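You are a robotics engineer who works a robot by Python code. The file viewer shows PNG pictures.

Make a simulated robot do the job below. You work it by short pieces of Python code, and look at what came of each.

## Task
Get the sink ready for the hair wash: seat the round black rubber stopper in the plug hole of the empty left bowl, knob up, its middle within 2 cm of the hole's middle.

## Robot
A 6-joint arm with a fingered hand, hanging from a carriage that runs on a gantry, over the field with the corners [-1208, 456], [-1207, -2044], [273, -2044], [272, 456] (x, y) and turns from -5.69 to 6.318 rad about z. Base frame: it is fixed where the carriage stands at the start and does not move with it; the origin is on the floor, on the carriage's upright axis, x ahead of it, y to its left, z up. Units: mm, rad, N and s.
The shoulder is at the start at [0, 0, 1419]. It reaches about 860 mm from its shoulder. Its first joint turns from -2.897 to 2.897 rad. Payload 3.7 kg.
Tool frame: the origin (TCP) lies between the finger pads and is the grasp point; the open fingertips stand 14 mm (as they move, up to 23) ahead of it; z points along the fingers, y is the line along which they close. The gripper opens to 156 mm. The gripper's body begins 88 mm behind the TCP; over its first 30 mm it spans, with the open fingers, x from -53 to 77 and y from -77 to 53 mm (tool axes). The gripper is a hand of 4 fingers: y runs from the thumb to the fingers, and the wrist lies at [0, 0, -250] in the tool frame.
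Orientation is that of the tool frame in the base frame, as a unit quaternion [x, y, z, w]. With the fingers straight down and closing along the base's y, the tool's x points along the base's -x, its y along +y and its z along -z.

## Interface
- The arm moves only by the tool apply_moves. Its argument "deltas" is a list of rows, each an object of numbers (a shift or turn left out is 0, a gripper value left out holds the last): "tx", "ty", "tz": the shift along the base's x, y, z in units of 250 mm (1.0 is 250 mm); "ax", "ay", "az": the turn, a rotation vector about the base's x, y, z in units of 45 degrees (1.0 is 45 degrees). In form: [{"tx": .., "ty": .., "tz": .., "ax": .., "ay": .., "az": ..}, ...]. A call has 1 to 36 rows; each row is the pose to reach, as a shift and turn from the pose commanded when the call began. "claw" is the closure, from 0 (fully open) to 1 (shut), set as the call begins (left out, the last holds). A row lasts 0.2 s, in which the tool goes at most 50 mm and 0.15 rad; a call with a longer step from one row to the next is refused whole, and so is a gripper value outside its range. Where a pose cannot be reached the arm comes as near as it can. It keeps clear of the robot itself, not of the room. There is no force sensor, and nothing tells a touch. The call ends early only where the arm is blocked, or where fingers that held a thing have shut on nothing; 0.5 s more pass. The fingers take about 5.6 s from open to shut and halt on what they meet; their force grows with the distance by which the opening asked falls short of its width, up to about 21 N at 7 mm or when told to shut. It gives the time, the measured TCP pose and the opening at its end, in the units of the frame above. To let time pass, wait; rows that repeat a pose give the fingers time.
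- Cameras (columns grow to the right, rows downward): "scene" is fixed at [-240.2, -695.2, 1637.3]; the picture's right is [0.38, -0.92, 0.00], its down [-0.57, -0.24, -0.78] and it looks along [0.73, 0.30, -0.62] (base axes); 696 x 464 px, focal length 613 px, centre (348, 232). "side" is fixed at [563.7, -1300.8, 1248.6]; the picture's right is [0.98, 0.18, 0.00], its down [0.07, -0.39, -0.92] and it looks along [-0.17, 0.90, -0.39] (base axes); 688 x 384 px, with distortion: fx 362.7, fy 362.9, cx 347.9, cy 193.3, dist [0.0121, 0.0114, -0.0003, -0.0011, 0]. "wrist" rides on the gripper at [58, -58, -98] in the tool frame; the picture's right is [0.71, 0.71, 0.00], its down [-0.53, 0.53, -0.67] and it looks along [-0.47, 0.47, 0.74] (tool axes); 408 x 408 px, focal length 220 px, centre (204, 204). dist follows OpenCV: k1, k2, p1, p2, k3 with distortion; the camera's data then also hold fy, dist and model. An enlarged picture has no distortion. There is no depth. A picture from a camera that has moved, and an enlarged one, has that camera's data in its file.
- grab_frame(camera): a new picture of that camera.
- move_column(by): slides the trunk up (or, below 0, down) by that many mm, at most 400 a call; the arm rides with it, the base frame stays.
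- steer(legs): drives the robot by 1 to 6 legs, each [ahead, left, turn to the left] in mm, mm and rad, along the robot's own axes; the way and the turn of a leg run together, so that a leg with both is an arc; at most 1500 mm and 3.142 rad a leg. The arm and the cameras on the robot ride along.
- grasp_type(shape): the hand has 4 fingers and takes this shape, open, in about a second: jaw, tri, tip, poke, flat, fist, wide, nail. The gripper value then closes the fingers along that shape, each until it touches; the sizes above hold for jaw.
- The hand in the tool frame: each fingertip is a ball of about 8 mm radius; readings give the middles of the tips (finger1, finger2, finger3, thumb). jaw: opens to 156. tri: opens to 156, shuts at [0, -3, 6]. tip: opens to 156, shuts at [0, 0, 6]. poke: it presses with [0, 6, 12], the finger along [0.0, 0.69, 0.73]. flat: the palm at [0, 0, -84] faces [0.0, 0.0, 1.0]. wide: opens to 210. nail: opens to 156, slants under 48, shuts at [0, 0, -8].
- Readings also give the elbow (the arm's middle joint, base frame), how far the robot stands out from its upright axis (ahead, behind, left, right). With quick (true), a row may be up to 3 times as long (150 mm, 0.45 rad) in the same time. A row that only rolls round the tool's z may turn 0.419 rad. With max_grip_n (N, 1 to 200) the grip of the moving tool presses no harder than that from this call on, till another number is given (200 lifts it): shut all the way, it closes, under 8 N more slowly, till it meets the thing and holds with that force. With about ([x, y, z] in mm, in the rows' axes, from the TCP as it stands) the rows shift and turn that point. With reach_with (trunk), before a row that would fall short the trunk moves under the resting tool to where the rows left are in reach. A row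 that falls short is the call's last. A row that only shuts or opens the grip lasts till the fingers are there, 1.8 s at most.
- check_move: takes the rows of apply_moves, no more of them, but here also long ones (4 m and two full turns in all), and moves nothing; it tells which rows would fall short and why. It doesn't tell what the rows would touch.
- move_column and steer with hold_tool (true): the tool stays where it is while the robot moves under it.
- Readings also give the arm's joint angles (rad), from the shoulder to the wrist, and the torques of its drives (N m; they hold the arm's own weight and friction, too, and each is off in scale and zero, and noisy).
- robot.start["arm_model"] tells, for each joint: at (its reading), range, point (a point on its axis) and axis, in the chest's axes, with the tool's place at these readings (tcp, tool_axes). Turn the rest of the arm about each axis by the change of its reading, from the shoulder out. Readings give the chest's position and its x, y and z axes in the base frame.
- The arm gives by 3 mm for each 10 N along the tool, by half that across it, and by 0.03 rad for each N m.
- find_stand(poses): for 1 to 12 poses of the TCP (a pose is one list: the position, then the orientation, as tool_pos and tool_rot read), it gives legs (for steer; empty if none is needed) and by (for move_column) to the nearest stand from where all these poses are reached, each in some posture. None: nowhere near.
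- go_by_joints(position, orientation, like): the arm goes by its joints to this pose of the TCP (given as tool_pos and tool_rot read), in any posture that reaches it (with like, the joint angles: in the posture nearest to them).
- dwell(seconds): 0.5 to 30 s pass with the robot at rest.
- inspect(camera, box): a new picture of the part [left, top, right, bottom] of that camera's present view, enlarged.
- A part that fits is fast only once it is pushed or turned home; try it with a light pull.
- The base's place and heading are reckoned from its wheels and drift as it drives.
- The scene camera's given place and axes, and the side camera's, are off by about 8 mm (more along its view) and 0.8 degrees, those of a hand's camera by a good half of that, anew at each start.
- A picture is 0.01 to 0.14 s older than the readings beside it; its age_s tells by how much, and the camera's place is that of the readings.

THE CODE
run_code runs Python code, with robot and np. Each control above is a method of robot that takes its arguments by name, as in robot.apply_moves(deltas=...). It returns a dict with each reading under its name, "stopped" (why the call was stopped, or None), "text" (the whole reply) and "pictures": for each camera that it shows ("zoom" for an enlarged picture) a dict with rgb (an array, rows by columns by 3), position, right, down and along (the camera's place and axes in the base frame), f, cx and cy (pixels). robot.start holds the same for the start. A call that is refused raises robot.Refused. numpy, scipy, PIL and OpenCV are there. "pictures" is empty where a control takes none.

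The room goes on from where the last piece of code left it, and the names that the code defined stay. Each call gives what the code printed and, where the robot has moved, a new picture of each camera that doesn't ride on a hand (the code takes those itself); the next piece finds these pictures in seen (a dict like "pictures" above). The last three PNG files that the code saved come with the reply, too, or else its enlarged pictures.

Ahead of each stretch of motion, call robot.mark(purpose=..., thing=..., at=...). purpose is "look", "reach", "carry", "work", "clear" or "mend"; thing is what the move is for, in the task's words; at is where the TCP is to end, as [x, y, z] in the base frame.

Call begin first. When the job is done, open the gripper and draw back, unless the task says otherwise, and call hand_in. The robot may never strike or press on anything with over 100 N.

Request:
begin()

```text
The code runs in /workdir/runs/start0.
time_s: 0.0
tool_pos: [140.1, -459.7, 987.2]
tool_rot: [0.0, 1.0, 0.0, -0.001]
finger_gap: 155.7
shape: jaw
fingertips: [[86.2, 0.6, 7.0], [-0.4, 86.0, 5.9], [-85.6, -0.1, 6.1], [0.1, -86.5, 6.2]]
joint angles: [1.278, 0.614, 0.0, 1.379, 0.0, -1.993, -2.848]
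joint torques: [0.78, 16.69, -0.99, 4.67, -0.09, 0.18, 0.0]
elbow: [65.0, -214.6, 1161.1]
trunk travel left (down, up): [-565.0, 114.0]
robot x, y, heading: [-3.9, 0.5, -0.001]
stands out: [295.0, 94.0, 94.0, 555.0]
chest position: [0.7, 0.7, 1418.6]
chest axes: [[1.0, 0.0, 0.0], [0.0, 1.0, 0.0], [0.0, 0.0, 1.0]]
at 0 s; pictures: scene, side
```

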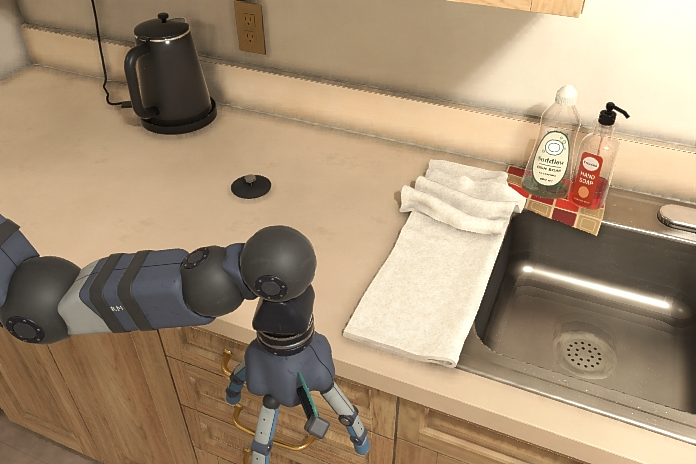

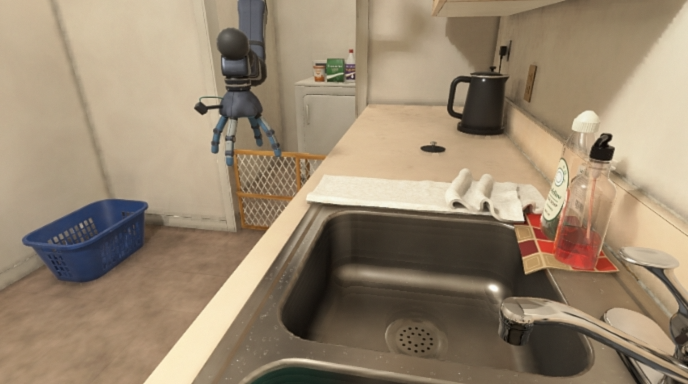

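```python
print(robot.start.keys())
print(robot.start['text'])
print(robot.start['arm_model'])
for k,p in robot.start['pictures'].items():
    print(k,{a:b for a,b in p.items() if a!='rgb'})
z1=robot.inspect(camera='scene',box=[211,156,291,216])
z2=robot.inspect(camera='side',box=[402,127,462,171])
z3=robot.inspect(camera='scene',box=[535,315,635,395])
for z in (z1,z2,z3):
    print(z['text'])
    print({a:b for a,b in z['pictures']['zoom'].items() if a!='rgb'}, z['pictures']['zoom']['rgb'].shape)
```

```text
dict_keys(['stopped', 'text', 'time_s', 'tool_pos', 'tool_rot', 'finger_gap', 'shape', 'fingertips', 'joint angles', 'joint torques', 'elbow', 'trunk travel left (down, up)', 'robot x, y, heading', 'stands out', 'chest position', 'chest axes', 'pictures', 'arm_model'])
time_s: 0.0
tool_pos: [140.1, -459.7, 987.2]
tool_rot: [0.0, 1.0, 0.0, -0.001]
finger_gap: 155.7
shape: jaw
fingertips: [[86.2, 0.6, 7.0], [-0.4, 86.0, 5.9], [-85.6, -0.1, 6.1], [0.1, -86.5, 6.2]]
joint angles: [1.278, 0.614, 0.0, 1.379, 0.0, -1.993, -2.848]
joint torques: [0.78, 16.69, -0.99, 4.67, -0.09, 0.18, 0.0]
elbow: [65.0, -214.6, 1161.1]
trunk travel left (down, up): [-565.0, 114.0]
robot x, y, heading: [-3.9, 0.5, -0.001]
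stands out: [295.0, 94.0, 94.0, 555.0]
chest position: [0.7, 0.7, 1418.6]
chest axes: [[1.0, 0.0, 0.0], [0.0, 1.0, 0.0], [0.0, 0.0, 1.0]]
{'at': [1.27741, 0.61453, 0.0, 1.37916, 0.00017, -1.99369, -2.84838], 'range': [[-2.86234, 2.86234], [-1.15192, 2.16421], [0.0, 0.0], [0.03491, 2.56563], [-1.46608, 1.46608], [-2.00713, 2.00713], [-3.00197, 3.00197]], 'point': [[0.0, 0.0, 98.4], [0.0, 0.0, 0.0], [17.0, -56.2, -83.2], [64.9, -214.8, -257.0], [119.8, -396.6, -210.1], [139.1, -460.4, -180.1], [139.1, -460.4, -250.1]], 'axis': [[0.0, 0.0, -1.0], [-0.9573, -0.2892, 0.0], [0.0, 0.0, 0.0], [-0.9573, -0.2892, 0.0], [0.1187, -0.3929, -0.9119], [-0.9573, -0.2891, -0.0001], [0.0001, 0.0, -1.0]], 'slides': [False, False, False, False, False, False, False], 'tcp': [139.1, -460.4, -430.4], 'tool_axes': [[-1.0, -0.0001, -0.0001], [-0.0001, 1.0, 0.0], [0.0001, 0.0, -1.0]]}
scene {'position': array([-240.2, -695.2, 1637.3]), 'right': array([ 0.3804, -0.9248,  0.    ]), 'down': array([-0.5733, -0.2358, -0.7847]), 'along': array([ 0.7257,  0.2985, -0.6199]), 'f': 613.3, 'cx': 348.0, 'cy': 232.0, 'age_s': 0.111}
wrist {'position': array([  81.9, -519.8, 1087.2]), 'right': array([-7.067e-01,  7.076e-01,  5.000e-04]), 'down': array([0.5265, 0.5254, 0.6684]), 'along': array([ 0.4727,  0.4726, -0.7438]), 'f': 220.5, 'cx': 204.0, 'cy': 204.0, 'age_s': 0.023}
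side {'position': array([  563.7, -1300.8,  1248.6]), 'right': array([0.9834, 0.1814, 0.    ]), 'down': array([ 0.0712, -0.3859, -0.9198]), 'along': array([-0.1668,  0.9045, -0.3924]), 'f': 362.7, 'cx': 347.9, 'cy': 193.3, 'fy': 362.9, 'dist': array([ 0.0121,  0.0114, -0.0003, -0.0011,  0.    ]), 'model': 'radial', 'age_s': 0.099}
7.73 times; it has an f, cx and cy of its own
{'position': array([-240.2, -695.2, 1637.3]), 'right': array([ 0.3804, -0.9248,  0.    ]), 'down': array([-0.5733, -0.2358, -0.7847]), 'along': array([ 0.7257,  0.2985, -0.6199]), 'f': 4742.5, 'cx': 1098.1, 'cy': 587.7, 'age_s': 0.111} (464, 696, 3)
8.69 times; it has an f, cx and cy of its own
{'position': array([  563.7, -1300.8,  1248.6]), 'right': array([0.9834, 0.1814, 0.    ]), 'down': array([ 0.0712, -0.3859, -0.9198]), 'along': array([-0.1668,  0.9045, -0.3924]), 'f': 3152.2, 'cx': -386.9, 'cy': 575.3, 'age_s': 0.099} (382, 688, 3)
5.80 times; it has an f, cx and cy of its own
{'position': array([-240.2, -695.2, 1637.3]), 'right': array([ 0.3804, -0.9248,  0.    ]), 'down': array([-0.5733, -0.2358, -0.7847]), 'along': array([ 0.7257,  0.2985, -0.6199]), 'f': 3556.9, 'cx': -1026.6, 'cy': -481.4, 'age_s': 0.111} (464, 696, 3)
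at 0 s; pictures: 002_zoom.png, 003_zoom.png, 004_zoom.png
```

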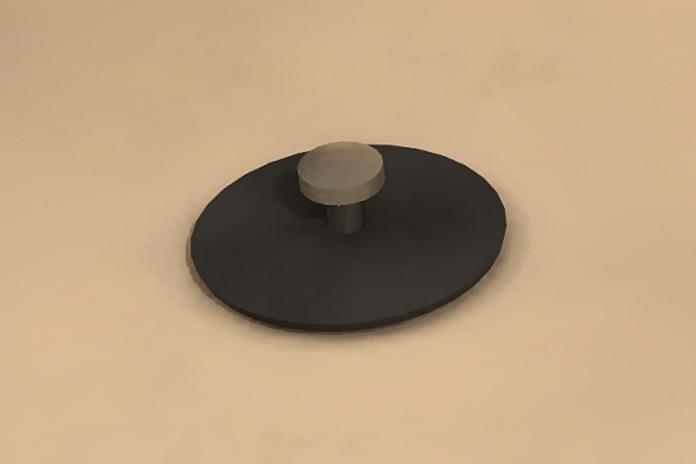

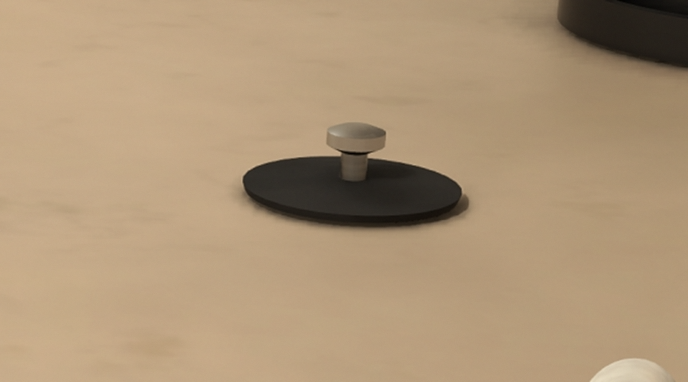

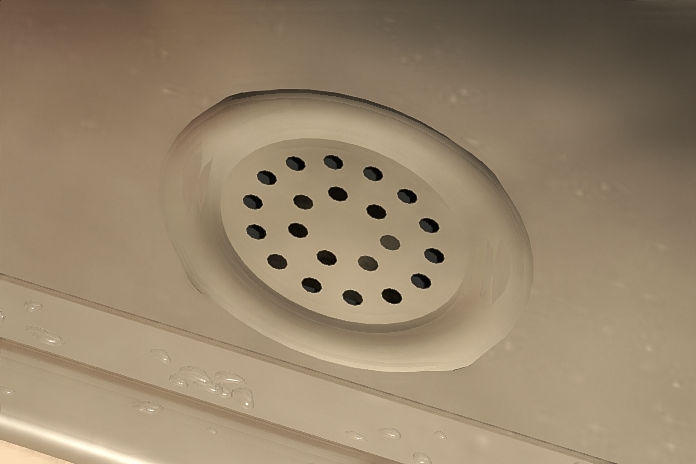

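```python
z4=robot.inspect(camera='side',box=[375,310,455,366])
from PIL import Image
Image.fromarray(robot.start['pictures']['wrist']['rgb']).resize((816,816)).save('w0.png')
Image.fromarray(z4['pictures']['zoom']['rgb']).save('z4.png')
def ray(p,u,v):
    d=p['along']+p['right']*(u-p['cx'])/p['f']+p['down']*(v-p['cy'])/p.get('fy',p['f'])
    return np.array(p['position'],float),d/np.linalg.norm(d)
def tri(*rs):
    A=np.zeros((3,3));b=np.zeros(3)
    for o,d in rs:
        M=np.eye(3)-np.outer(d,d);A+=M;b+=M@o
    x=np.linalg.solve(A,b)
    return x,[np.linalg.norm(np.cross(x-o,d)) for o,d in rs]
def onz(r,z):
    o,d=r;return o+d*(z-o[2])/d[2]
def proj(p,X):
    d=np.array(X)-p['position'];z=d@p['along']
    return np.array([p['cx']+p['f']*(d@p['right'])/z,p['cy']+p.get('fy',p['f'])*(d@p['down'])/z])
Z1,Z2,Z3,Z4=[z['pictures']['zoom'] for z in (z1,z2,z3,z4)]
print('knob top',tri(ray(Z1,341,165),ray(Z2,356,130)))
print('stem base',tri(ray(Z1,346,225),ray(Z2,354,178)))
print('disc',tri(ray(Z1,348,235),ray(Z2,353,187)))
```

```text
knob top (array([ 634.39259608, -122.85202937,  950.68392077]), [np.float64(12.104535142020087), np.float64(12.104535142019913)])
stem base (array([ 635.2539975 , -121.78813799,  931.62531405]), [np.float64(11.726423784124256), np.float64(11.726423784124234)])
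disc (array([ 635.27410408, -122.02538125,  928.33445836]), [np.float64(11.878929774820165), np.float64(11.878929774820476)])
at 0 s; pictures: w0.png, z4.png
```

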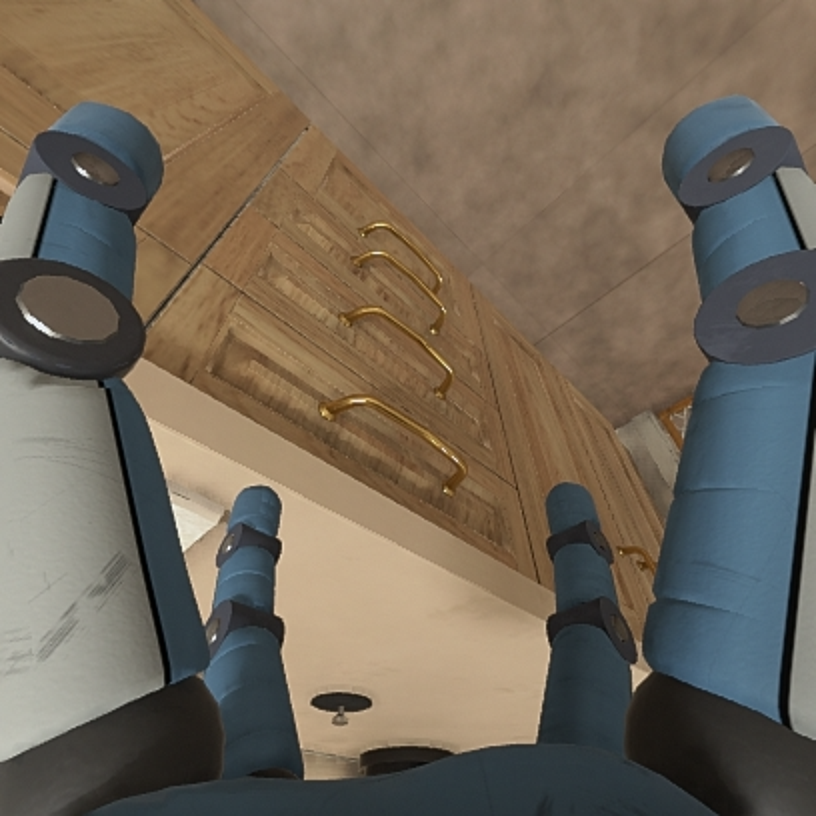

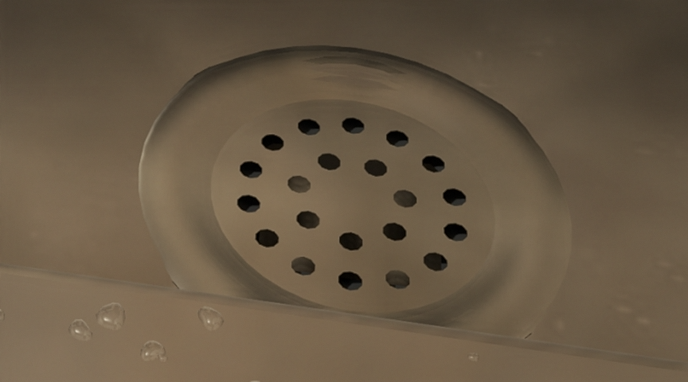

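```python
print('drain',tri(ray(Z3,343,229),ray(Z4,352,201)))
z5=robot.inspect(camera='wrist',box=[140,325,200,385]);Z5=z5['pictures']['zoom']
print({a:b for a,b in Z5.items() if a!='rgb'})
z6=robot.inspect(camera='side',box=[180,80,310,176]);Z6=z6['pictures']['zoom']
z7=robot.inspect(camera='scene',box=[200,330,400,464]);Z7=z7['pictures']['zoom']
```

```text
drain (array([ 594.91832608, -812.57005002,  777.24371063]), [np.float64(3.2934197301476886), np.float64(3.2934197301476105)])
{'position': array([  81.9, -519.8, 1087.2]), 'right': array([-7.067e-01,  7.076e-01,  5.000e-04]), 'down': array([0.5265, 0.5254, 0.6684]), 'along': array([ 0.4727,  0.4726, -0.7438]), 'f': 1499.6, 'cx': 435.2, 'cy': -822.8, 'age_s': 0.023}
at 0 s; pictures: 006_zoom.png, 007_zoom.png, 008_zoom.png
```

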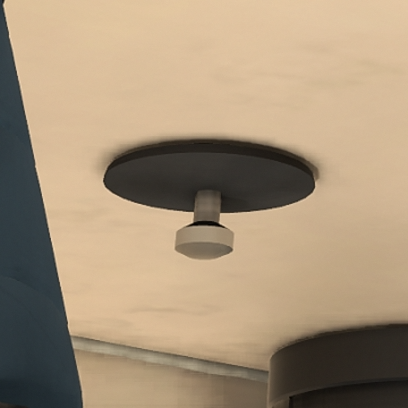

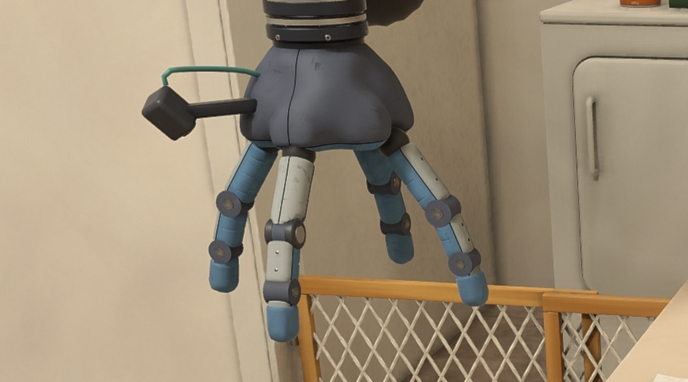

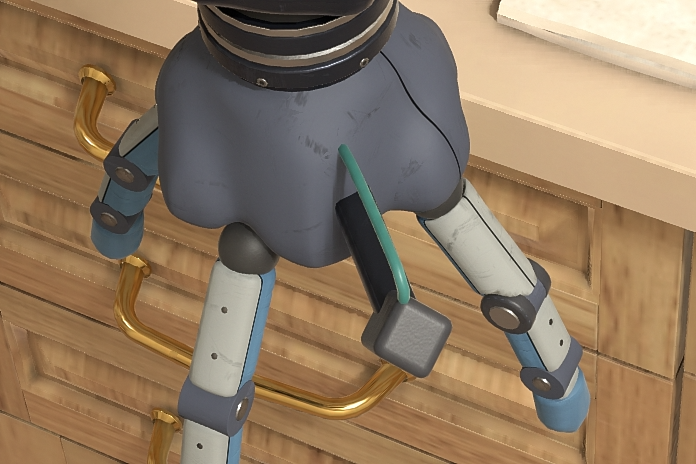

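```python
from scipy.spatial.transform import Rotation as Rot
s=robot.start
def tipsw(s):
    R=Rot.from_quat(s['tool_rot']).as_matrix()
    return np.array(s['tool_pos'])+np.array(s['fingertips'])@R.T
T=tipsw(s);print(T)
W0=s['pictures']['wrist']
for n,p in (('side',Z6),('scene',Z7),('wrist',W0)):
    print(n,[proj(p,t).round(1) for t in T])
print('knob',tri(ray(Z1,341,165),ray(Z5,204,252)),tri(ray(Z2,356,130),ray(Z5,204,252)))
print('disc',tri(ray(Z1,348,235),ray(Z5,209,182)),tri(ray(Z2,353,187),ray(Z5,209,182)))
for X in ([635,-122,928],):
  for p,w,k in ((Z1,318,87),(Z2,219,60),(Z5,212,59)):
    d=(np.array(X)-p['position'])@p['along'];print(w*d/p['f'],k*d/p['f'])
```

```text
[[  53.88617241 -459.1         980.37241383]
 [ 140.48819921 -373.7         981.2992118 ]
 [ 225.68762881 -459.8         980.92881237]
 [ 139.98760021 -546.2         981.0002124 ]]
side [array([222.6, 276.6]), array([398.8, 247.9]), array([470.4, 289.9]), array([281. , 323.7])]
scene [array([187.1, 555.5]), array([ 98.4, 262.4]), array([408.8, 162. ]), array([534.1, 425.5])]
wrist [array([349.7,  77.9]), array([281.8, 250.3]), array([129.6, 249.5]), array([63.7, 76.7])]
knob (array([666.94634122, -86.40373716, 930.85346943]), [np.float64(14.576245896597808), np.float64(14.576245896597733)]) (array([629.74428979, -97.2766172 , 934.62738562]), [np.float64(1.3104675897634601), np.float64(1.3104675897633056)])
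disc (array([669.67992299, -84.67533718, 906.02400706]), [np.float64(14.201856796468537), np.float64(14.201856796468835)]) (array([630.64840614, -97.32690723, 911.93163918]), [np.float64(1.000634223576346), np.float64(1.0006342235763392)])
83.54350561518186 22.856242102266734
81.99023183808134 22.463077215912694
80.27946473726327 22.341926507068553
at 0 s; pictures: none, as the robot has not moved
```

```python
def zoom(cam,box):
    return robot.inspect(camera=cam,box=box)['pictures']['zoom']
A1=zoom('scene',[110,0,290,120]);B1=zoom('side',[430,40,560,112])
A2=zoom('scene',[480,75,696,245]);B2=zoom('side',[490,100,688,290])
A3=zoom('scene',[320,270,500,390]);B3=zoom('side',[285,160,385,216])
def pair(a,b,n):
    h=max(a['rgb'].shape[0],b['rgb'].shape[0]);im=np.zeros((h,700+b['rgb'].shape[1],3),np.uint8)
    im[:a['rgb'].shape[0],:a['rgb'].shape[1]]=a['rgb'];im[:b['rgb'].shape[0],700:]=b['rgb'];Image.fromarray(im).save(n)
pair(A1,B1,'p1.png');pair(A2,B2,'p2.png');pair(A3,B3,'p3.png')
```

```text
at 0 s; pictures: p1.png, p2.png, p3.png
```

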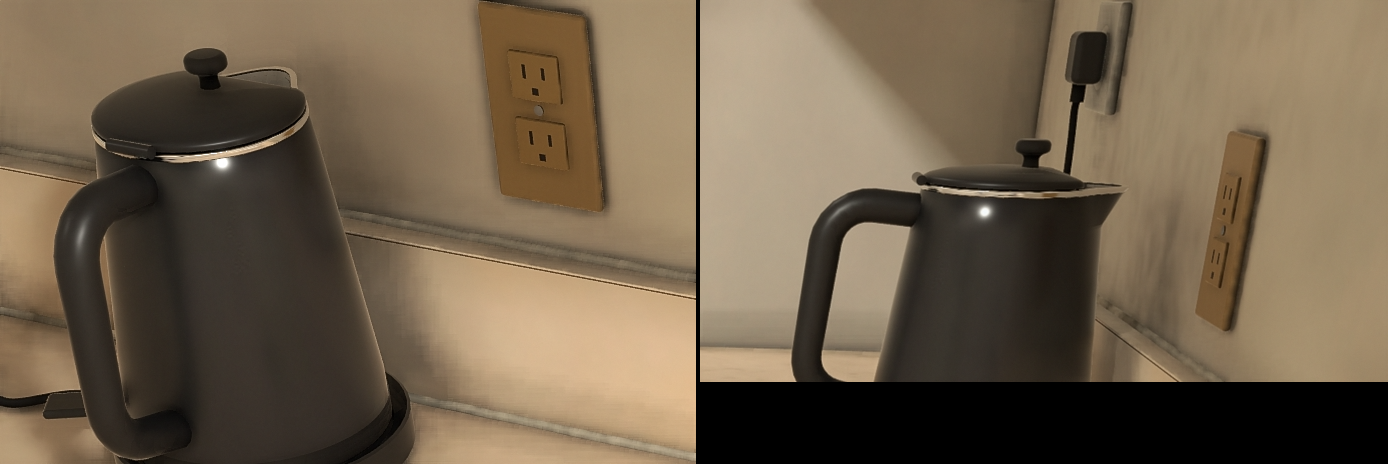

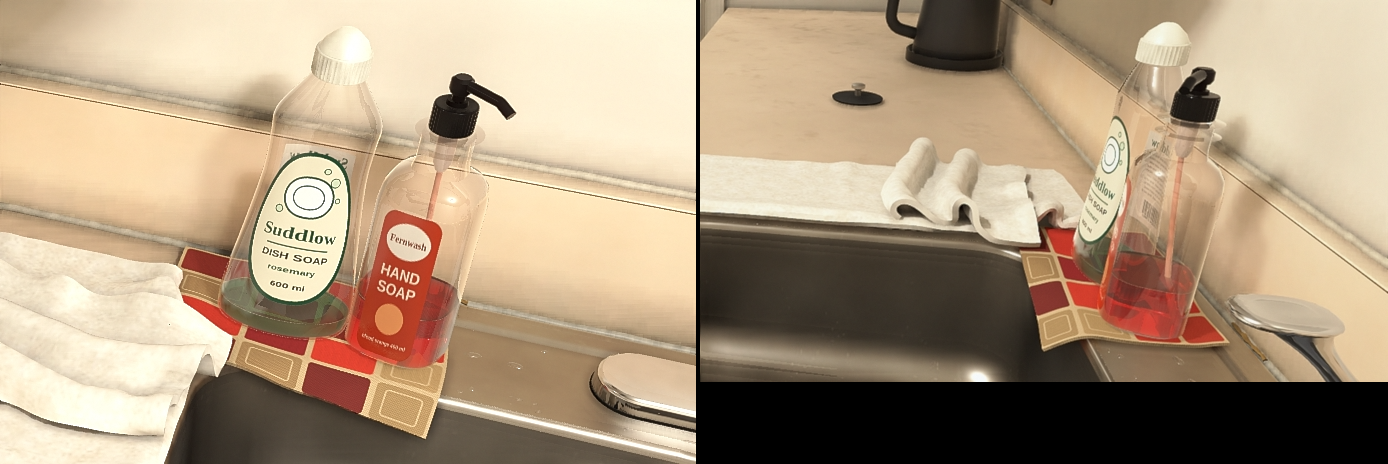

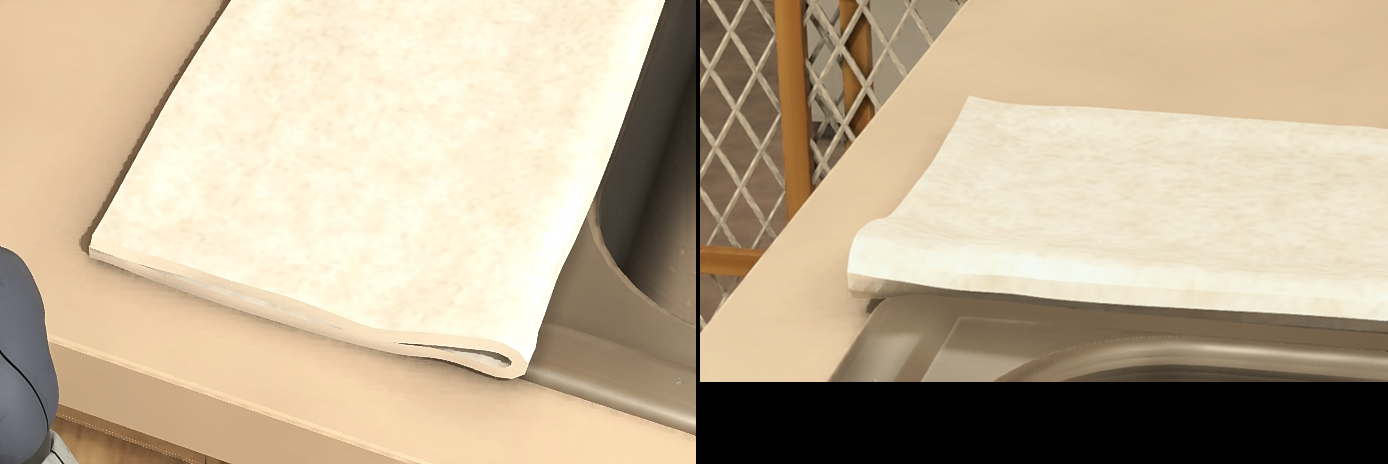

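```python
from scipy.optimize import least_squares
obs={
'knob':[('scene',Z1,341,165),('side',Z2,356,131),('wrist',Z5,204,250)],
'disc':[('scene',Z1,348.5,234),('side',Z2,353,186),('wrist',Z5,209,182)],
'drain':[('scene',Z3,343,229),('side',Z4,352,201)],
'kettle':[('scene',A1,205,60),('side',B1,333,146)],
'screw':[('scene',A1,539,111),('side',B1,522,230)],
'cap':[('scene',A2,349,28),('side',B2,468,22)],
'mat':[('scene',A2,426,438),('side',B2,343,351)],
'towel':[('scene',A3,92,238),('side',B3,269,96)],
}
known=[('side',Z6,224,279,T[0]),('side',Z6,400,251,T[1]),('side',Z6,473,291,T[2]),('side',Z6,283,326,T[3]),
('scene',Z7,115,238,T[1]),('scene',Z7,563,408,T[3])]
cams=['scene','side','wrist']
def corr(p,c):
    # c: rot(3) and shift(3) in the camera's own axes
    M=np.array([p['right'],p['down'],p['along']]).T
    M2=M@Rot.from_rotvec(c[:3]).as_matrix()
    q=dict(p);q['right'],q['down'],q['along']=M2.T;q['position']=p['position']+M@c[3:]
    return q
def ba(obs,known):
    names=list(obs)
    x0=np.concatenate([np.zeros(18)]+[tri(*[ray(p,u,v) for c,p,u,v in obs[n]])[0] for n in names])
    def res(x):
        C={c:x[6*i:6*i+6] for i,c in enumerate(cams)};r=[]
        for c in cams:
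            k=0.55 if c=='wrist' else 1
            r+=list(C[c][:3]/(0.009*k))+list(C[c][3:]/(np.array([5,5,9])*k))
        for i,n in enumerate(names):
            X=x[18+3*i:21+3*i]
            for c,p,u,v in obs[n]:
                r+=list((proj(corr(p,C[c]),X)-[u,v])/p['f']/(0.003 if c=='wrist' else 0.001))
        for c,p,u,v,X in known:
            r+=list((proj(corr(p,C[c]),X)-[u,v])/p['f']*np.linalg.norm(X-p['position'])/1.5)
        return np.array(r)
    S=least_squares(res,x0,x_scale='jac');cov=np.linalg.inv(S.jac.T@S.jac);sd=np.sqrt(np.diag(cov))
    C={c:S.x[6*i:6*i+6] for i,c in enumerate(cams)}
    P={n:S.x[18+3*i:21+3*i] for i,n in enumerate(names)}
    print('cost',S.cost)
    for c in cams:print(c,np.degrees(C[c][:3]).round(2),C[c][3:].round(1))
    for i,n in enumerate(names):print(n,P[n].round(1),sd[18+3*i:21+3*i].round(1))
    return C,P
C,P=ba(obs,known)
S0=corr(s['pictures']['scene'],C['scene']);D0=corr(s['pictures']['side'],C['side'])
zc=P['disc'][2]-4
print('counter edge',onz(ray(S0,230,322),zc),onz(ray(S0,640,450),zc),onz(ray(D0,367,105),zc),onz(ray(D0,145,383),zc))
print('bowl rim',[onz(ray(D0,u,v),zc+3).round() for u,v in ((335,211),(500,226),(282,320),(310,343),(560,378),(590,350))])
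print('cabinet', [onz(ray(D0,436,15),z).round() for z in (1300,1330,1370)],[onz(ray(S0,580,16),z).round() for z in (1300,1330,1370)])
print('spout',[onz(ray(D0,515,305),z).round() for z in (1000,1050,1100)])
```

```text
cost 7.873397699275129
scene [-0.75 -0.78 -0.17] [-0.1  2.4 18.3]
side [ 0.02  0.05 -0.17] [-0.2 -1.3 -5.1]
wrist [-0.08 -0.31  0.2 ] [-2.8  0.3 -2.1]
knob [ 630.4 -107.   939.1] [3.4 3.5 2.8]
disc [ 631.2 -106.3  917.1] [3.4 3.5 2.8]
drain [ 595.9 -794.5  756.3] [3.1 2.8 3. ]
kettle [ 836.1  203.  1152.7] [5.2 6.  4.1]
screw [ 928.6   46.  1114.2] [5.3 5.1 4. ]
cap [ 837.  -653.  1145.2] [4.2 3.  3.2]
mat [ 760.3 -766.7  898.6] [3.8 3.1 3.1]
towel [ 341.1 -436.   925. ] [1.5 1.5 1.5]
counter edge [ 300.16545909 -260.05486202  913.09895827] [ 313.52223419 -859.32030525  913.09895827] [297.72629639 727.38520356 913.09895827] [  301.91050789 -1071.83917806   913.09895827]
bowl rim [array([ 413., -629.,  916.]), array([ 744., -634.,  916.]), array([ 414., -958.,  916.]), array([ 461., -989.,  916.]), array([ 739., -986.,  916.]), array([ 787., -938.,  916.])]
cabinet [array([ 593., -402., 1300.]), array([ 611.,  160., 1330.]), array([ 635.,  910., 1370.])] [array([ 734., -649., 1300.]), array([ 645., -653., 1330.]), array([ 526., -658., 1370.])]
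spout [array([ 680., -980., 1000.]), array([  657., -1044.,  1050.]), array([  634., -1109.,  1100.])]
at 0 s; pictures: none, as the robot has not moved
```

```python
def rows(pts):
    return [dict(tx=float(p[0])/250,ty=float(p[1])/250,tz=float(p[2])/250) for p in pts]
d=np.array([272,196,-15.])
print(robot.check_move(deltas=rows([d*t for t in np.linspace(0.1,1,10)]+[d+[0,0,-36],d+[0,0,15],d+[-20,0,-100],d+[-35,0,-160],d+[-35,0,-192]]))['text'])
A4=zoom('scene',[430,0,610,60]);B4=zoom('side',[420,0,580,60]);pair(A4,B4,'p4.png')
import inspect as _i
print([m for m in dir(robot) if not m.startswith('_')])
```

```text
would fall short: row 2, 3, 4, 5, 6 (row 2: joint 5 at its end (1 is at the shoulder); short by 33.0 mm and 0.0 rad; another posture of the arm reaches the last pose; with reach_with the robot looks for a place from which the rows are in reach)
fingertips at the last pose, as now bent (base frame): [[290.0, -264.0, 775.0], [376.0, -178.0, 775.0], [462.0, -264.0, 775.0], [376.0, -350.0, 775.0]]
['Refused', 'start']
at 0 s; pictures: scene, side, p4.png
```

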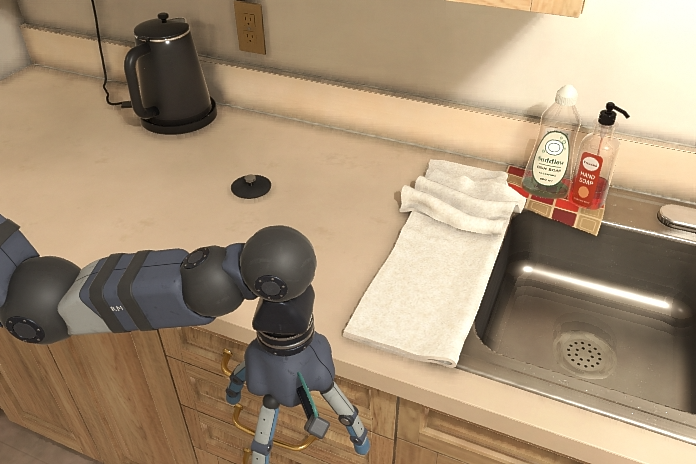

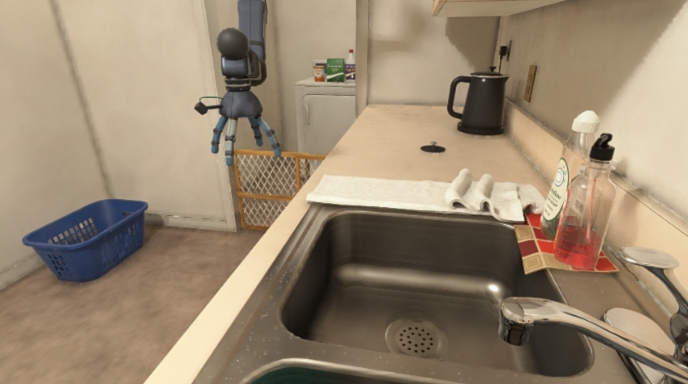

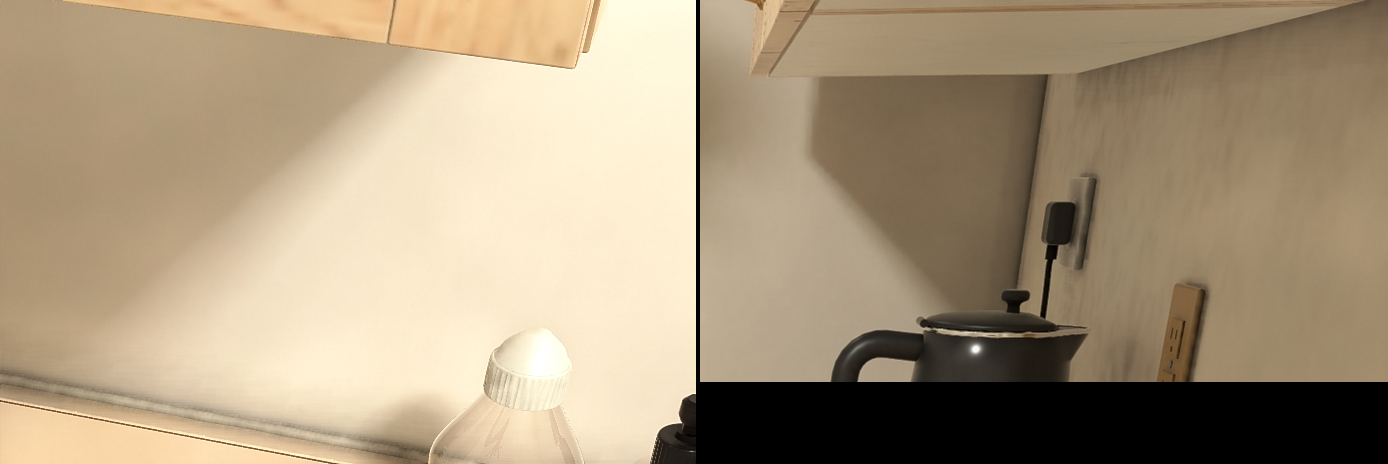

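```python
a=corr(A4,C['scene']);b=corr(B4,C['side'])
o,d1=ray(b,50,74);_,d2=ray(b,66,0);n=np.cross(d1,d2)
for uv in ((574,68),(388,43),(70,1)):
    oo,dd=ray(a,*uv);print(oo+dd*((o-oo)@n)/(dd@n))
# towel folds
print(tri(ray(S0,504,213),ray(corr(B2,C['side']),196,178)))
p0=np.array(s['tool_pos'])
def arc(p0,p1,c,n,ease=True):
    a0=np.arctan2(*(p0[:2]-c)[::-1]);a1=np.arctan2(*(p1[:2]-c)[::-1])
    r0=np.linalg.norm(p0[:2]-c);r1=np.linalg.norm(p1[:2]-c);out=[]
    for t in np.arange(1,n+1)/n:
        u=0.35*t+0.65*(3*t*t-2*t**3) if ease else t
        a_=a0+(a1-a0)*u;r=r0+(r1-r0)*u
        out.append(np.array([c[0]+r*np.cos(a_),c[1]+r*np.sin(a_),p0[2]+(p1[2]-p0[2])*u])-p0)
    return out
pts=arc(p0,p0+d,np.zeros(2),18)
print(robot.check_move(deltas=rows(pts+[d+[0,0,-36],d+[0,0,18],d+[-20,0,-100],d+[-35,0,-160],d+[-35,0,-195]]))['text'])
print(robot.check_move(deltas=rows(pts+[d+[0,0,-36],d+[0,0,28],d+[0,0,-100],d+[0,0,-160],d+[0,0,-195]]))['text'])
```

```text
[ 587.26207004 -654.12535434 1347.35213159]
[ 588.10342996 -594.51406461 1347.3222329 ]
[ 589.60782693 -485.49547009 1347.02935636]
(array([ 649.74936611, -604.59921674,  978.40489457]), [np.float64(2.8317343423535735), np.float64(2.8317343423534047)])
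every row is in reach
fingertips at the last pose, as now bent (base frame): [[290.0, -264.0, 772.0], [376.0, -178.0, 772.0], [462.0, -264.0, 772.0], [376.0, -350.0, 772.0]]
would fall short: row 20, 23 (row 20: joint 5 at its end (1 is at the shoulder); short by 3.0 mm and 0.0 rad; the last pose is in reach with the trunk moved by -150.0 mm; with reach_with the robot looks for a place from which the rows are in reach)
fingertips at the last pose, as now bent (base frame): [[325.0, -264.0, 772.0], [411.0, -178.0, 772.0], [497.0, -264.0, 772.0], [411.0, -350.0, 772.0]]
at 0 s; pictures: scene, side
```

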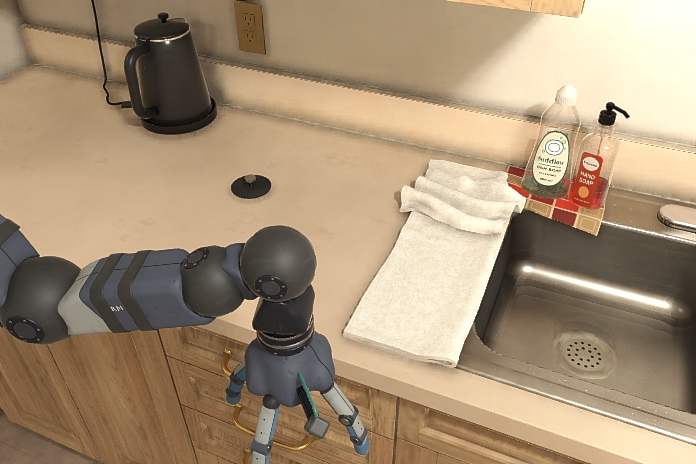

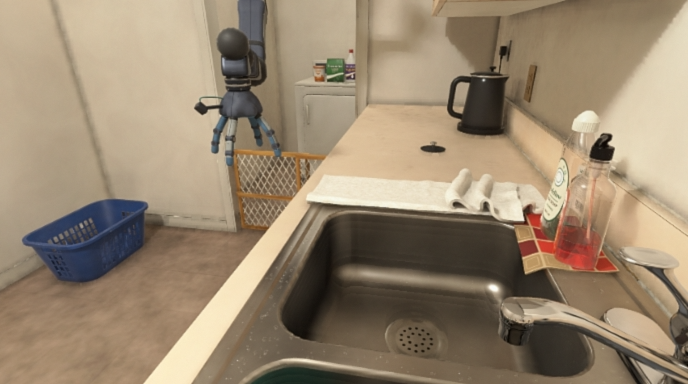

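```python
A5=zoom('scene',[385,150,540,250]);B5=zoom('side',[425,155,555,227]);pair(A5,B5,'p5.png')
b=corr(B5,C['side']);a=corr(A5,C['scene'])
d=np.array([501,-200,972.])-p0
pts=arc(p0,p0+d,np.zeros(2),18)
print(robot.check_move(deltas=rows(pts+[d+[0,0,-38],d+[0,0,10],d+[-35,-90,53],d+[-35,-90,-25]]))['text'])
```

```text
every row is in reach
fingertips at the last pose, as now bent (base frame): [[379.0, -291.0, 942.0], [465.0, -205.0, 942.0], [551.0, -291.0, 942.0], [465.0, -377.0, 942.0]]
at 0 s; pictures: scene, side, p5.png
```

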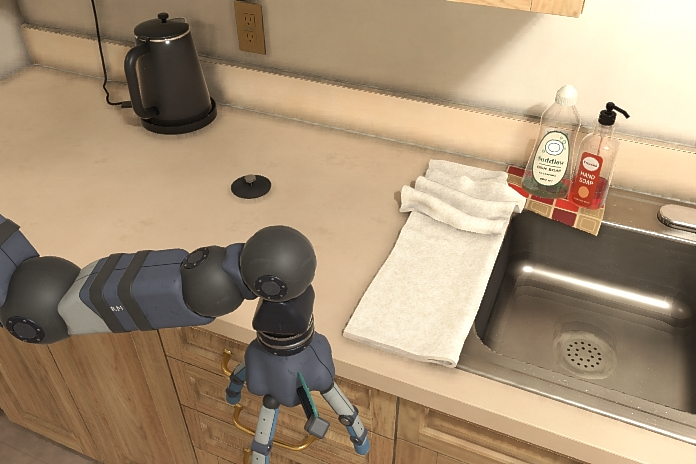

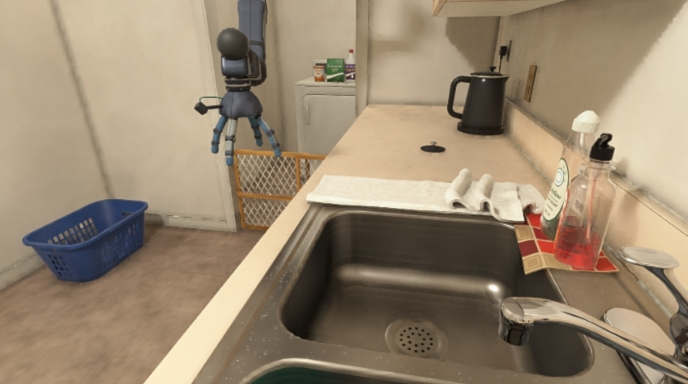

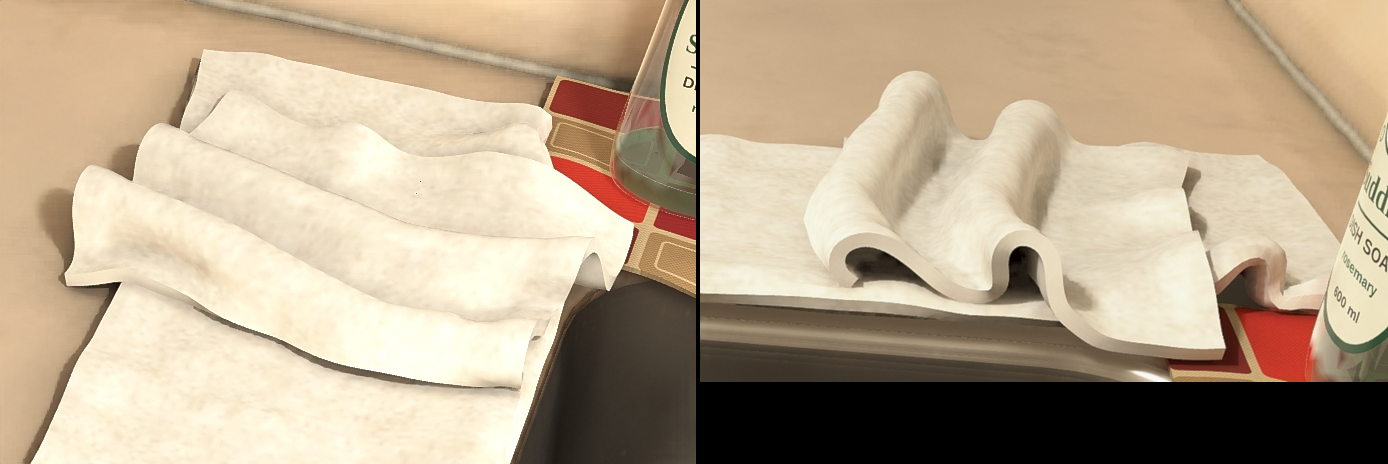

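```python
print('folds',tri(ray(a,92,166),ray(b,212,71)),tri(ray(a,528,335),ray(b,165,232)))
K=np.array([631.,-106.5,939])
robot.mark(purpose='reach',thing='round black rubber stopper',at=[631,-106.5,937])
r=robot.steer(legs=[[130,94,0]]);print(r['text'])
p=np.array(r['tool_pos']);c=np.array(r['chest position'][:2])
goal=np.array([K[0],K[1],974.])
pts=arc(p,goal,c,17)
ck=robot.check_move(deltas=rows(pts));print(ck['text'])
if r['stopped'] is None and ck['text'].startswith('every'):
    r=robot.apply_moves(deltas=rows(pts),claw=0.68);print(r['text'])
    r1=r
    w=robot.grab_frame(camera='wrist')['pictures']['wrist']
    Image.fromarray(w['rgb']).resize((816,816),Image.LANCZOS).save('w1.png')
```

```text
folds (array([ 696.8584832 , -410.3043736 ,  956.57261089]), [np.float64(1.2813151774264044), np.float64(1.2813151774264016)]) (array([ 658.41703302, -604.02905766,  953.96429235]), [np.float64(0.20264612846569058), np.float64(0.20264612846562638)])
time_s: 1.6
tool_pos: [271.8, -366.5, 987.7]
tool_rot: [0.0, 1.0, 0.0, -0.001]
finger_gap: 155.7
shape: jaw
fingertips: [[86.2, 0.6, 7.0], [-0.4, 86.0, 5.9], [-85.6, -0.1, 6.1], [0.1, -86.5, 6.2]]
joint angles: [1.278, 0.614, 0.0, 1.379, 0.0, -1.993, -2.848]
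joint torques: [0.33, 16.38, -1.55, 4.83, -0.03, 0.15, 0.01]
elbow: [198.1, -120.2, 1162.4]
trunk travel left (down, up): [-565.0, 114.0]
robot x, y, heading: [127.4, 95.1, 0.0]
stands out: [295.0, 94.0, 94.0, 555.0]
chest position: [132.2, 93.7, 1418.9]
chest axes: [[1.0, 0.0, 0.0], [0.0, 1.0, 0.0], [0.0, 0.0, 1.0]]
every row is in reach
fingertips at the last pose, as now bent (base frame): [[544.0, -106.0, 969.0], [630.0, -20.0, 968.0], [716.0, -106.0, 969.0], [630.0, -192.0, 969.0]]
time_s: 5.4
tool_pos: [631.5, -106.0, 973.4]
tool_rot: [0.0, 1.0, 0.0, -0.001]
finger_gap: 51.5
shape: jaw
fingertips: [[32.7, 0.4, 5.5], [-0.1, 33.1, 7.4], [-32.1, -0.1, 6.1], [0.2, -34.1, 6.7]]
joint angles: [0.382, 0.812, 0.0, 0.942, -0.003, -1.754, -1.948]
joint torques: [-0.34, 19.46, -1.17, 4.95, -0.04, 0.26, 0.0]
elbow: [382.7, -3.7, 1211.3]
joints allow a turn about the tool's z of: [4.887, -1.047]
trunk travel left (down, up): [-565.0, 114.0]
robot x, y, heading: [127.7, 95.4, 0.0]
stands out: [571.0, 94.0, 94.0, 283.0]
chest position: [132.5, 94.0, 1418.9]
chest axes: [[1.0, 0.0, -0.0001], [0.0, 1.0, 0.0], [0.0001, 0.0, 1.0]]
at 5 s; pictures: scene, side, w1.png
```

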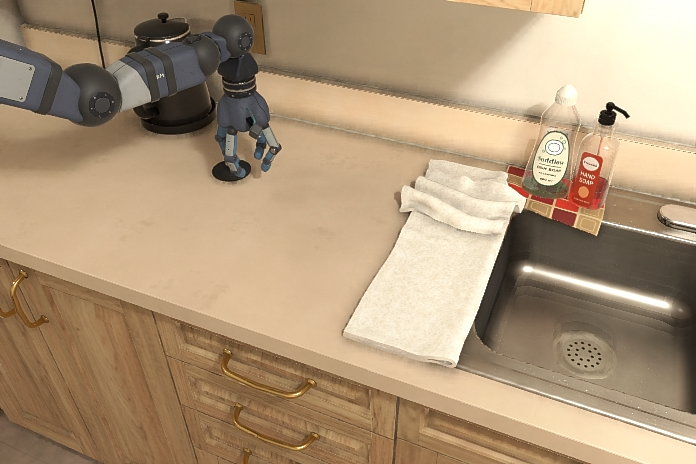

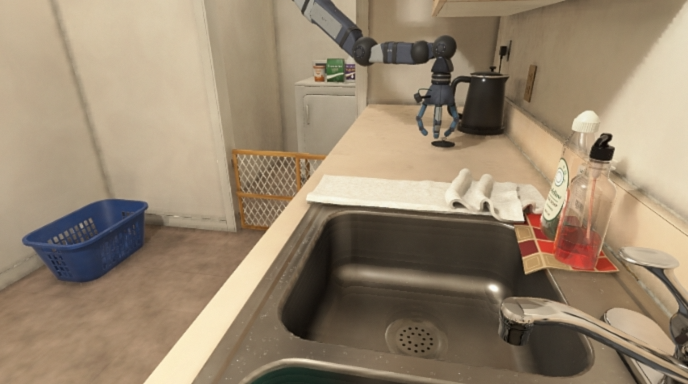

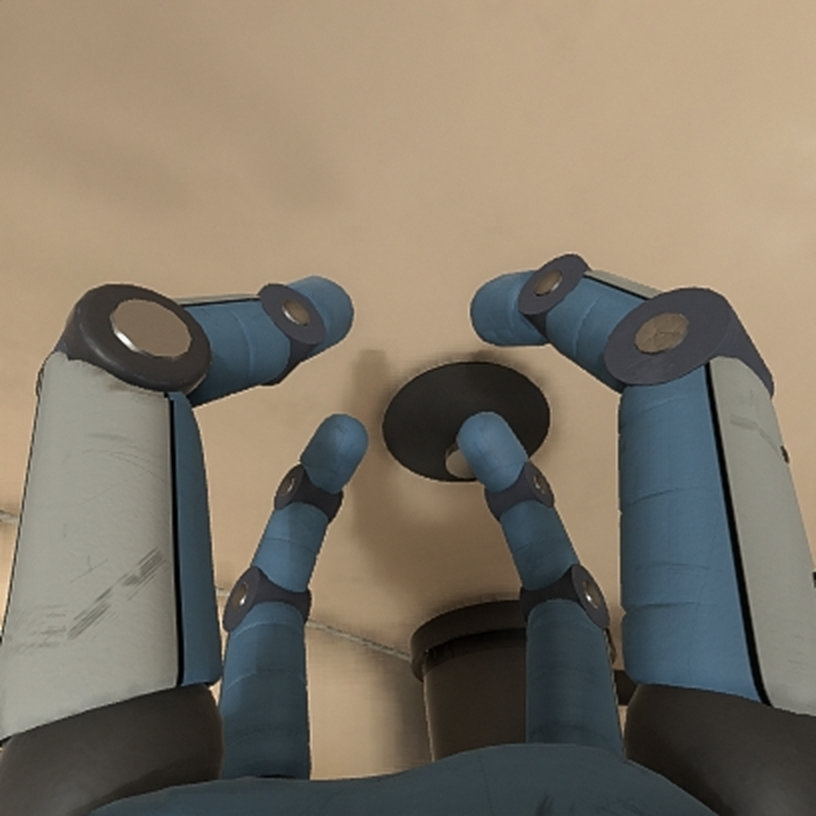

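```python
A6=zoom('scene',[195,125,300,195]);B6=zoom('side',[400,112,480,157]);W6=zoom('wrist',[140,120,290,270])
print(robot.grab_frame(camera='scene')['text'])
```

```text
taken
at 5 s; pictures: 031_zoom.png, 032_zoom.png, 033_zoom.png
```

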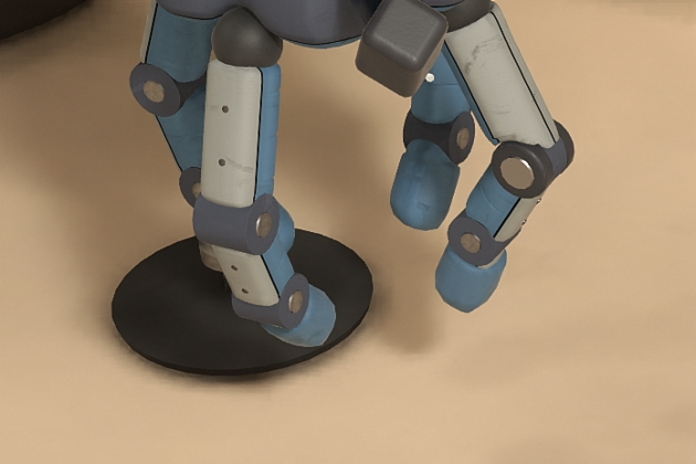

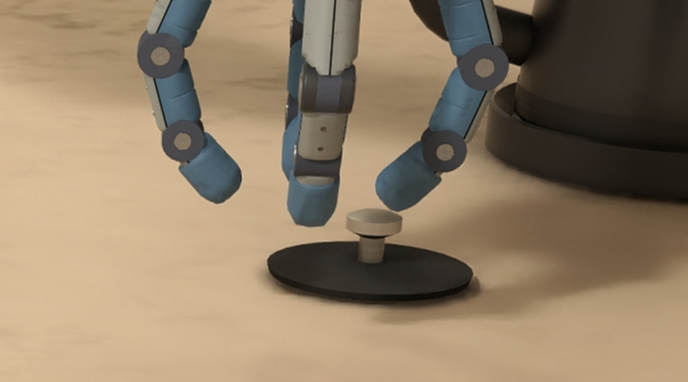

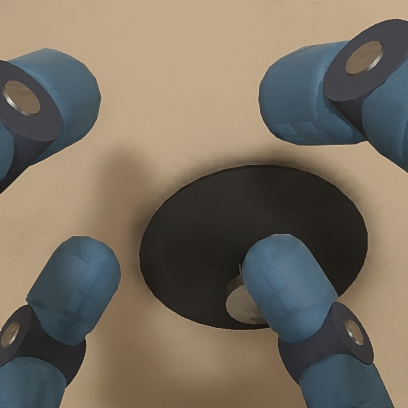

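```python
T1=tipsw(r1);print(T1)
for n,p in (('scene',A6),('side',B6),('wrist',W6)):
    print(n,[proj(corr(p,C[n]),t).round(1) for t in T1],p['f'])
print('raw wrist',[proj(W6,t).round(1) for t in T1])
a=corr(A6,C['scene']);b=corr(B6,C['side']);w=corr(W6,C['wrist'])
print('disc2',tri(ray(a,242,299),ray(b,370,266)),tri(ray(a,242,299),ray(b,370,266),ray(w,253,258)))
print('knob2',tri(ray(b,374,215),ray(w,256,303)))
for z in (917,925,935): print(onz(ray(a,242,299),z),onz(ray(b,370,266),z))
```

```text
[[ 598.78906541 -105.6         967.96541093]
 [ 631.58519981  -72.9         965.9998148 ]
 [ 663.58773581 -106.1         967.23581226]
 [ 631.28660041 -140.1         966.7004134 ]]
scene [array([294.2, 320.2]), array([257.3, 246.3]), array([407. , 212.7]), array([453.4, 292.1])] 4065.0
side [array([211.3, 177.4]), array([294.9, 166.8]), array([383.7, 187.5]), array([300.3, 206.4])] 3084.4
wrist [array([307.1, 102.9]), array([279.9, 259. ]), array([ 99.1, 260.7]), array([72.4, 94.8])] 599.8
raw wrist [array([292.4, 103.7]), array([266.9, 261.7]), array([ 83.5, 262.9]), array([53.8, 94.3])]
disc2 (array([666.86123359, -39.02510028, 918.06539272]), [np.float64(0.6611130692867948), np.float64(0.6611130692866702)]) (array([665.91391313, -38.56369401, 917.88857838]), [np.float64(0.8524428464276684), np.float64(1.4678365805142963), np.float64(1.886654810475664)])
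knob2 (array([666.07161712, -37.89448178, 939.07037968]), [np.float64(0.7893491992500928), np.float64(0.7893491992501221)])
[667.16580599 -38.66566298 917.        ] [667.70910589 -32.77457424 917.        ]
[657.03360032 -46.03763248 925.        ] [665.2380309  -63.16810236 925.        ]
[644.36834323 -55.25259435 935.        ] [ 662.14918716 -101.16001252  935.        ]
at 5 s; pictures: none, as the robot has not moved
```

```python
import cv2
def disc_edge(p,thr=75):
    im=p['rgb'].astype(int)
    dark=((im.max(2)<thr)&(im[...,0]>=im[...,2]-2)).astype(np.uint8)
    dark=cv2.morphologyEx(dark,cv2.MORPH_OPEN,np.ones((3,3),np.uint8))
    n,lab,st,_=cv2.connectedComponentsWithStats(dark)
    k=1+np.argmax(st[1:,4]);m=(lab==k).astype(np.uint8)
    cn=max(cv2.findContours(m,cv2.RETR_EXTERNAL,cv2.CHAIN_APPROX_NONE)[0],key=len)[:,0]
    return cn
cn=disc_edge(W6,62)
keep=cn[~((cn[:,0]>215)&(cn[:,0]<345)&(cn[:,1]>225))]
def fitc(p,pts,z):
    Q=np.array([onz(ray(p,u+.5,v+.5),z)[:2] for u,v in pts])
    f=least_squares(lambda x:np.linalg.norm(Q-x[:2],axis=1)-x[2],[*Q.mean(0),40],loss='soft_l1')
    return f.x.round(1),np.std(f.fun).round(2)
for nm,k in (('raw',0),('half',.5),('corr',1)):
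    for z in (912,916,920):print(nm,z,fitc(corr(W6,C['wrist']*k),keep,z))
for n,uvs in enumerate((((306,316),(219,181)),None,((419,203),(398,189)),((464,284),(311,205)))):
    if uvs:print(tri(ray(a,*uvs[0]),ray(b,*uvs[1]))[0]-T1[n])
# knob profile from the side view
X=np.array([666.8,-39,0])
for z in (912,915,918,921,930,933,936,939,942):print(z,proj(b,X+[0,0,z]).round(1))
B7=zoom('side',[425,130,461,150])
```

```text
raw 912 (array([664.1, -31.9,  42.5]), np.float64(0.28))
raw 916 (array([661.8, -35.2,  41.5]), np.float64(0.28))
raw 920 (array([659.5, -38.5,  40.4]), np.float64(0.27))
half 912 (array([665.8, -32.8,  42.8]), np.float64(0.29))
half 916 (array([663.5, -36.1,  41.8]), np.float64(0.29))
half 920 (array([661.2, -39.4,  40.7]), np.float64(0.28))
corr 912 (array([667.5, -33.7,  43.1]), np.float64(0.3))
corr 916 (array([665.2, -37. ,  42. ]), np.float64(0.3))
corr 920 (array([662.9, -40.3,  41. ]), np.float64(0.29))
[ 3.21173393 -1.99065497 -0.44703545]
[ 5.47406314 -1.08406468  0.17813603]
[ 3.77971806 -1.58031812  1.04625397]
912 [367.4 281.8]
915 [368.2 274.6]
918 [369.  267.5]
921 [369.8 260.3]
930 [372.1 238.7]
933 [372.9 231.5]
936 [373.7 224.3]
939 [374.5 217.1]
942 [375.3 209.8]
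at 5 s; pictures: 035_zoom.png
```

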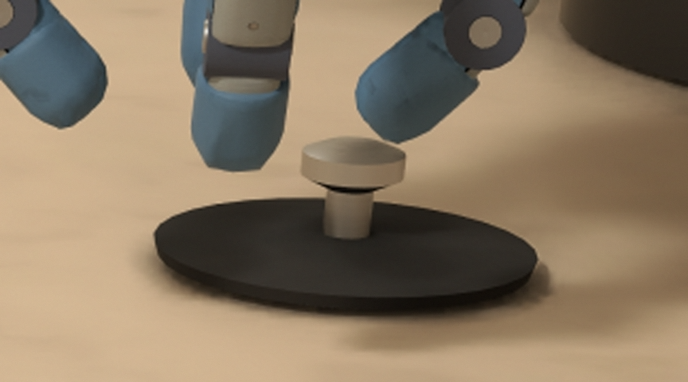

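```python
def bez(ctrl,n,e=0.6):
    ctrl=np.array(ctrl,float)
    ts=np.linspace(0,1,400);Q=[]
    for t in ts:
        q=ctrl.copy()
        while len(q)>1:q=q[:-1]*(1-t)+q[1:]*t
        Q.append(q[0])
    Q=np.array(Q);L=np.r_[0,np.cumsum(np.linalg.norm(np.diff(Q,axis=0),axis=1))]
    t=np.arange(1,n+1)/n;u=((1-e)*t+e*(3*t*t-2*t**3))*L[-1]
    return [np.array([np.interp(x,L,Q[:,k]) for k in range(3)]) for x in u]
cmd=goal.copy()
G=np.array([662.5,-37,942.])
d=G-np.array(r1['tool_pos'])
pts=bez([[0,0,0],[d[0]*.9,d[1]*.9,0],[d[0],d[1],0],[d[0],d[1],-4],d],8)
print(np.round(pts,1))
ck=robot.check_move(deltas=rows(pts));print(ck['text'])
if ck['text'].startswith('every'):
    robot.mark(purpose='reach',thing='round black rubber stopper',at=G.tolist())
    r2=robot.apply_moves(deltas=rows(pts),claw=0.71);print(r2['text'])
    A8=zoom('scene',[180,120,285,190]);B8=zoom('side',[405,112,485,157]);W8=zoom('wrist',[130,110,280,260])
```

```text
[[  3.1   6.9  -0. ]
 [  8.   17.7  -0. ]
 [ 14.   31.1  -0.1]
 [ 20.5  45.7  -0.4]
 [ 27.1  60.2  -2. ]
 [ 30.8  68.5 -12. ]
 [ 31.   69.  -23.8]
 [ 31.   69.  -31.4]]
every row is in reach
fingertips at the last pose, as now bent (base frame): [[628.0, -37.0, 937.0], [661.0, -4.0, 937.0], [694.0, -37.0, 937.0], [661.0, -71.0, 937.0]]
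time_s: 7.5
tool_pos: [661.7, -39.0, 944.1]
tool_rot: [0.0, 1.0, 0.0, -0.001]
finger_gap: 44.5
shape: jaw
fingertips: [[28.9, 0.1, 7.4], [0.1, 29.8, 6.0], [-30.2, 0.1, 6.1], [-0.1, -29.5, 6.0]]
joint angles: [0.246, 0.859, 0.0, 0.733, -0.002, -1.593, -1.815]
joint torques: [1.23, 18.57, -1.02, 5.48, -0.13, 0.21, -0.12]
elbow: [405.1, 23.7, 1223.5]
joints allow a turn about the tool's z of: [5.061, -1.571]
trunk travel left (down, up): [-565.0, 114.0]
robot x, y, heading: [127.8, 95.4, 0.0]
stands out: [600.0, 94.0, 94.0, 215.0]
chest position: [132.5, 94.0, 1418.9]
chest axes: [[1.0, 0.0001, 0.0], [-0.0001, 1.0, 0.0], [0.0, 0.0, 1.0]]
at 7 s; pictures: scene, side, 038_zoom.png, 039_zoom.png, 040_zoom.png
```

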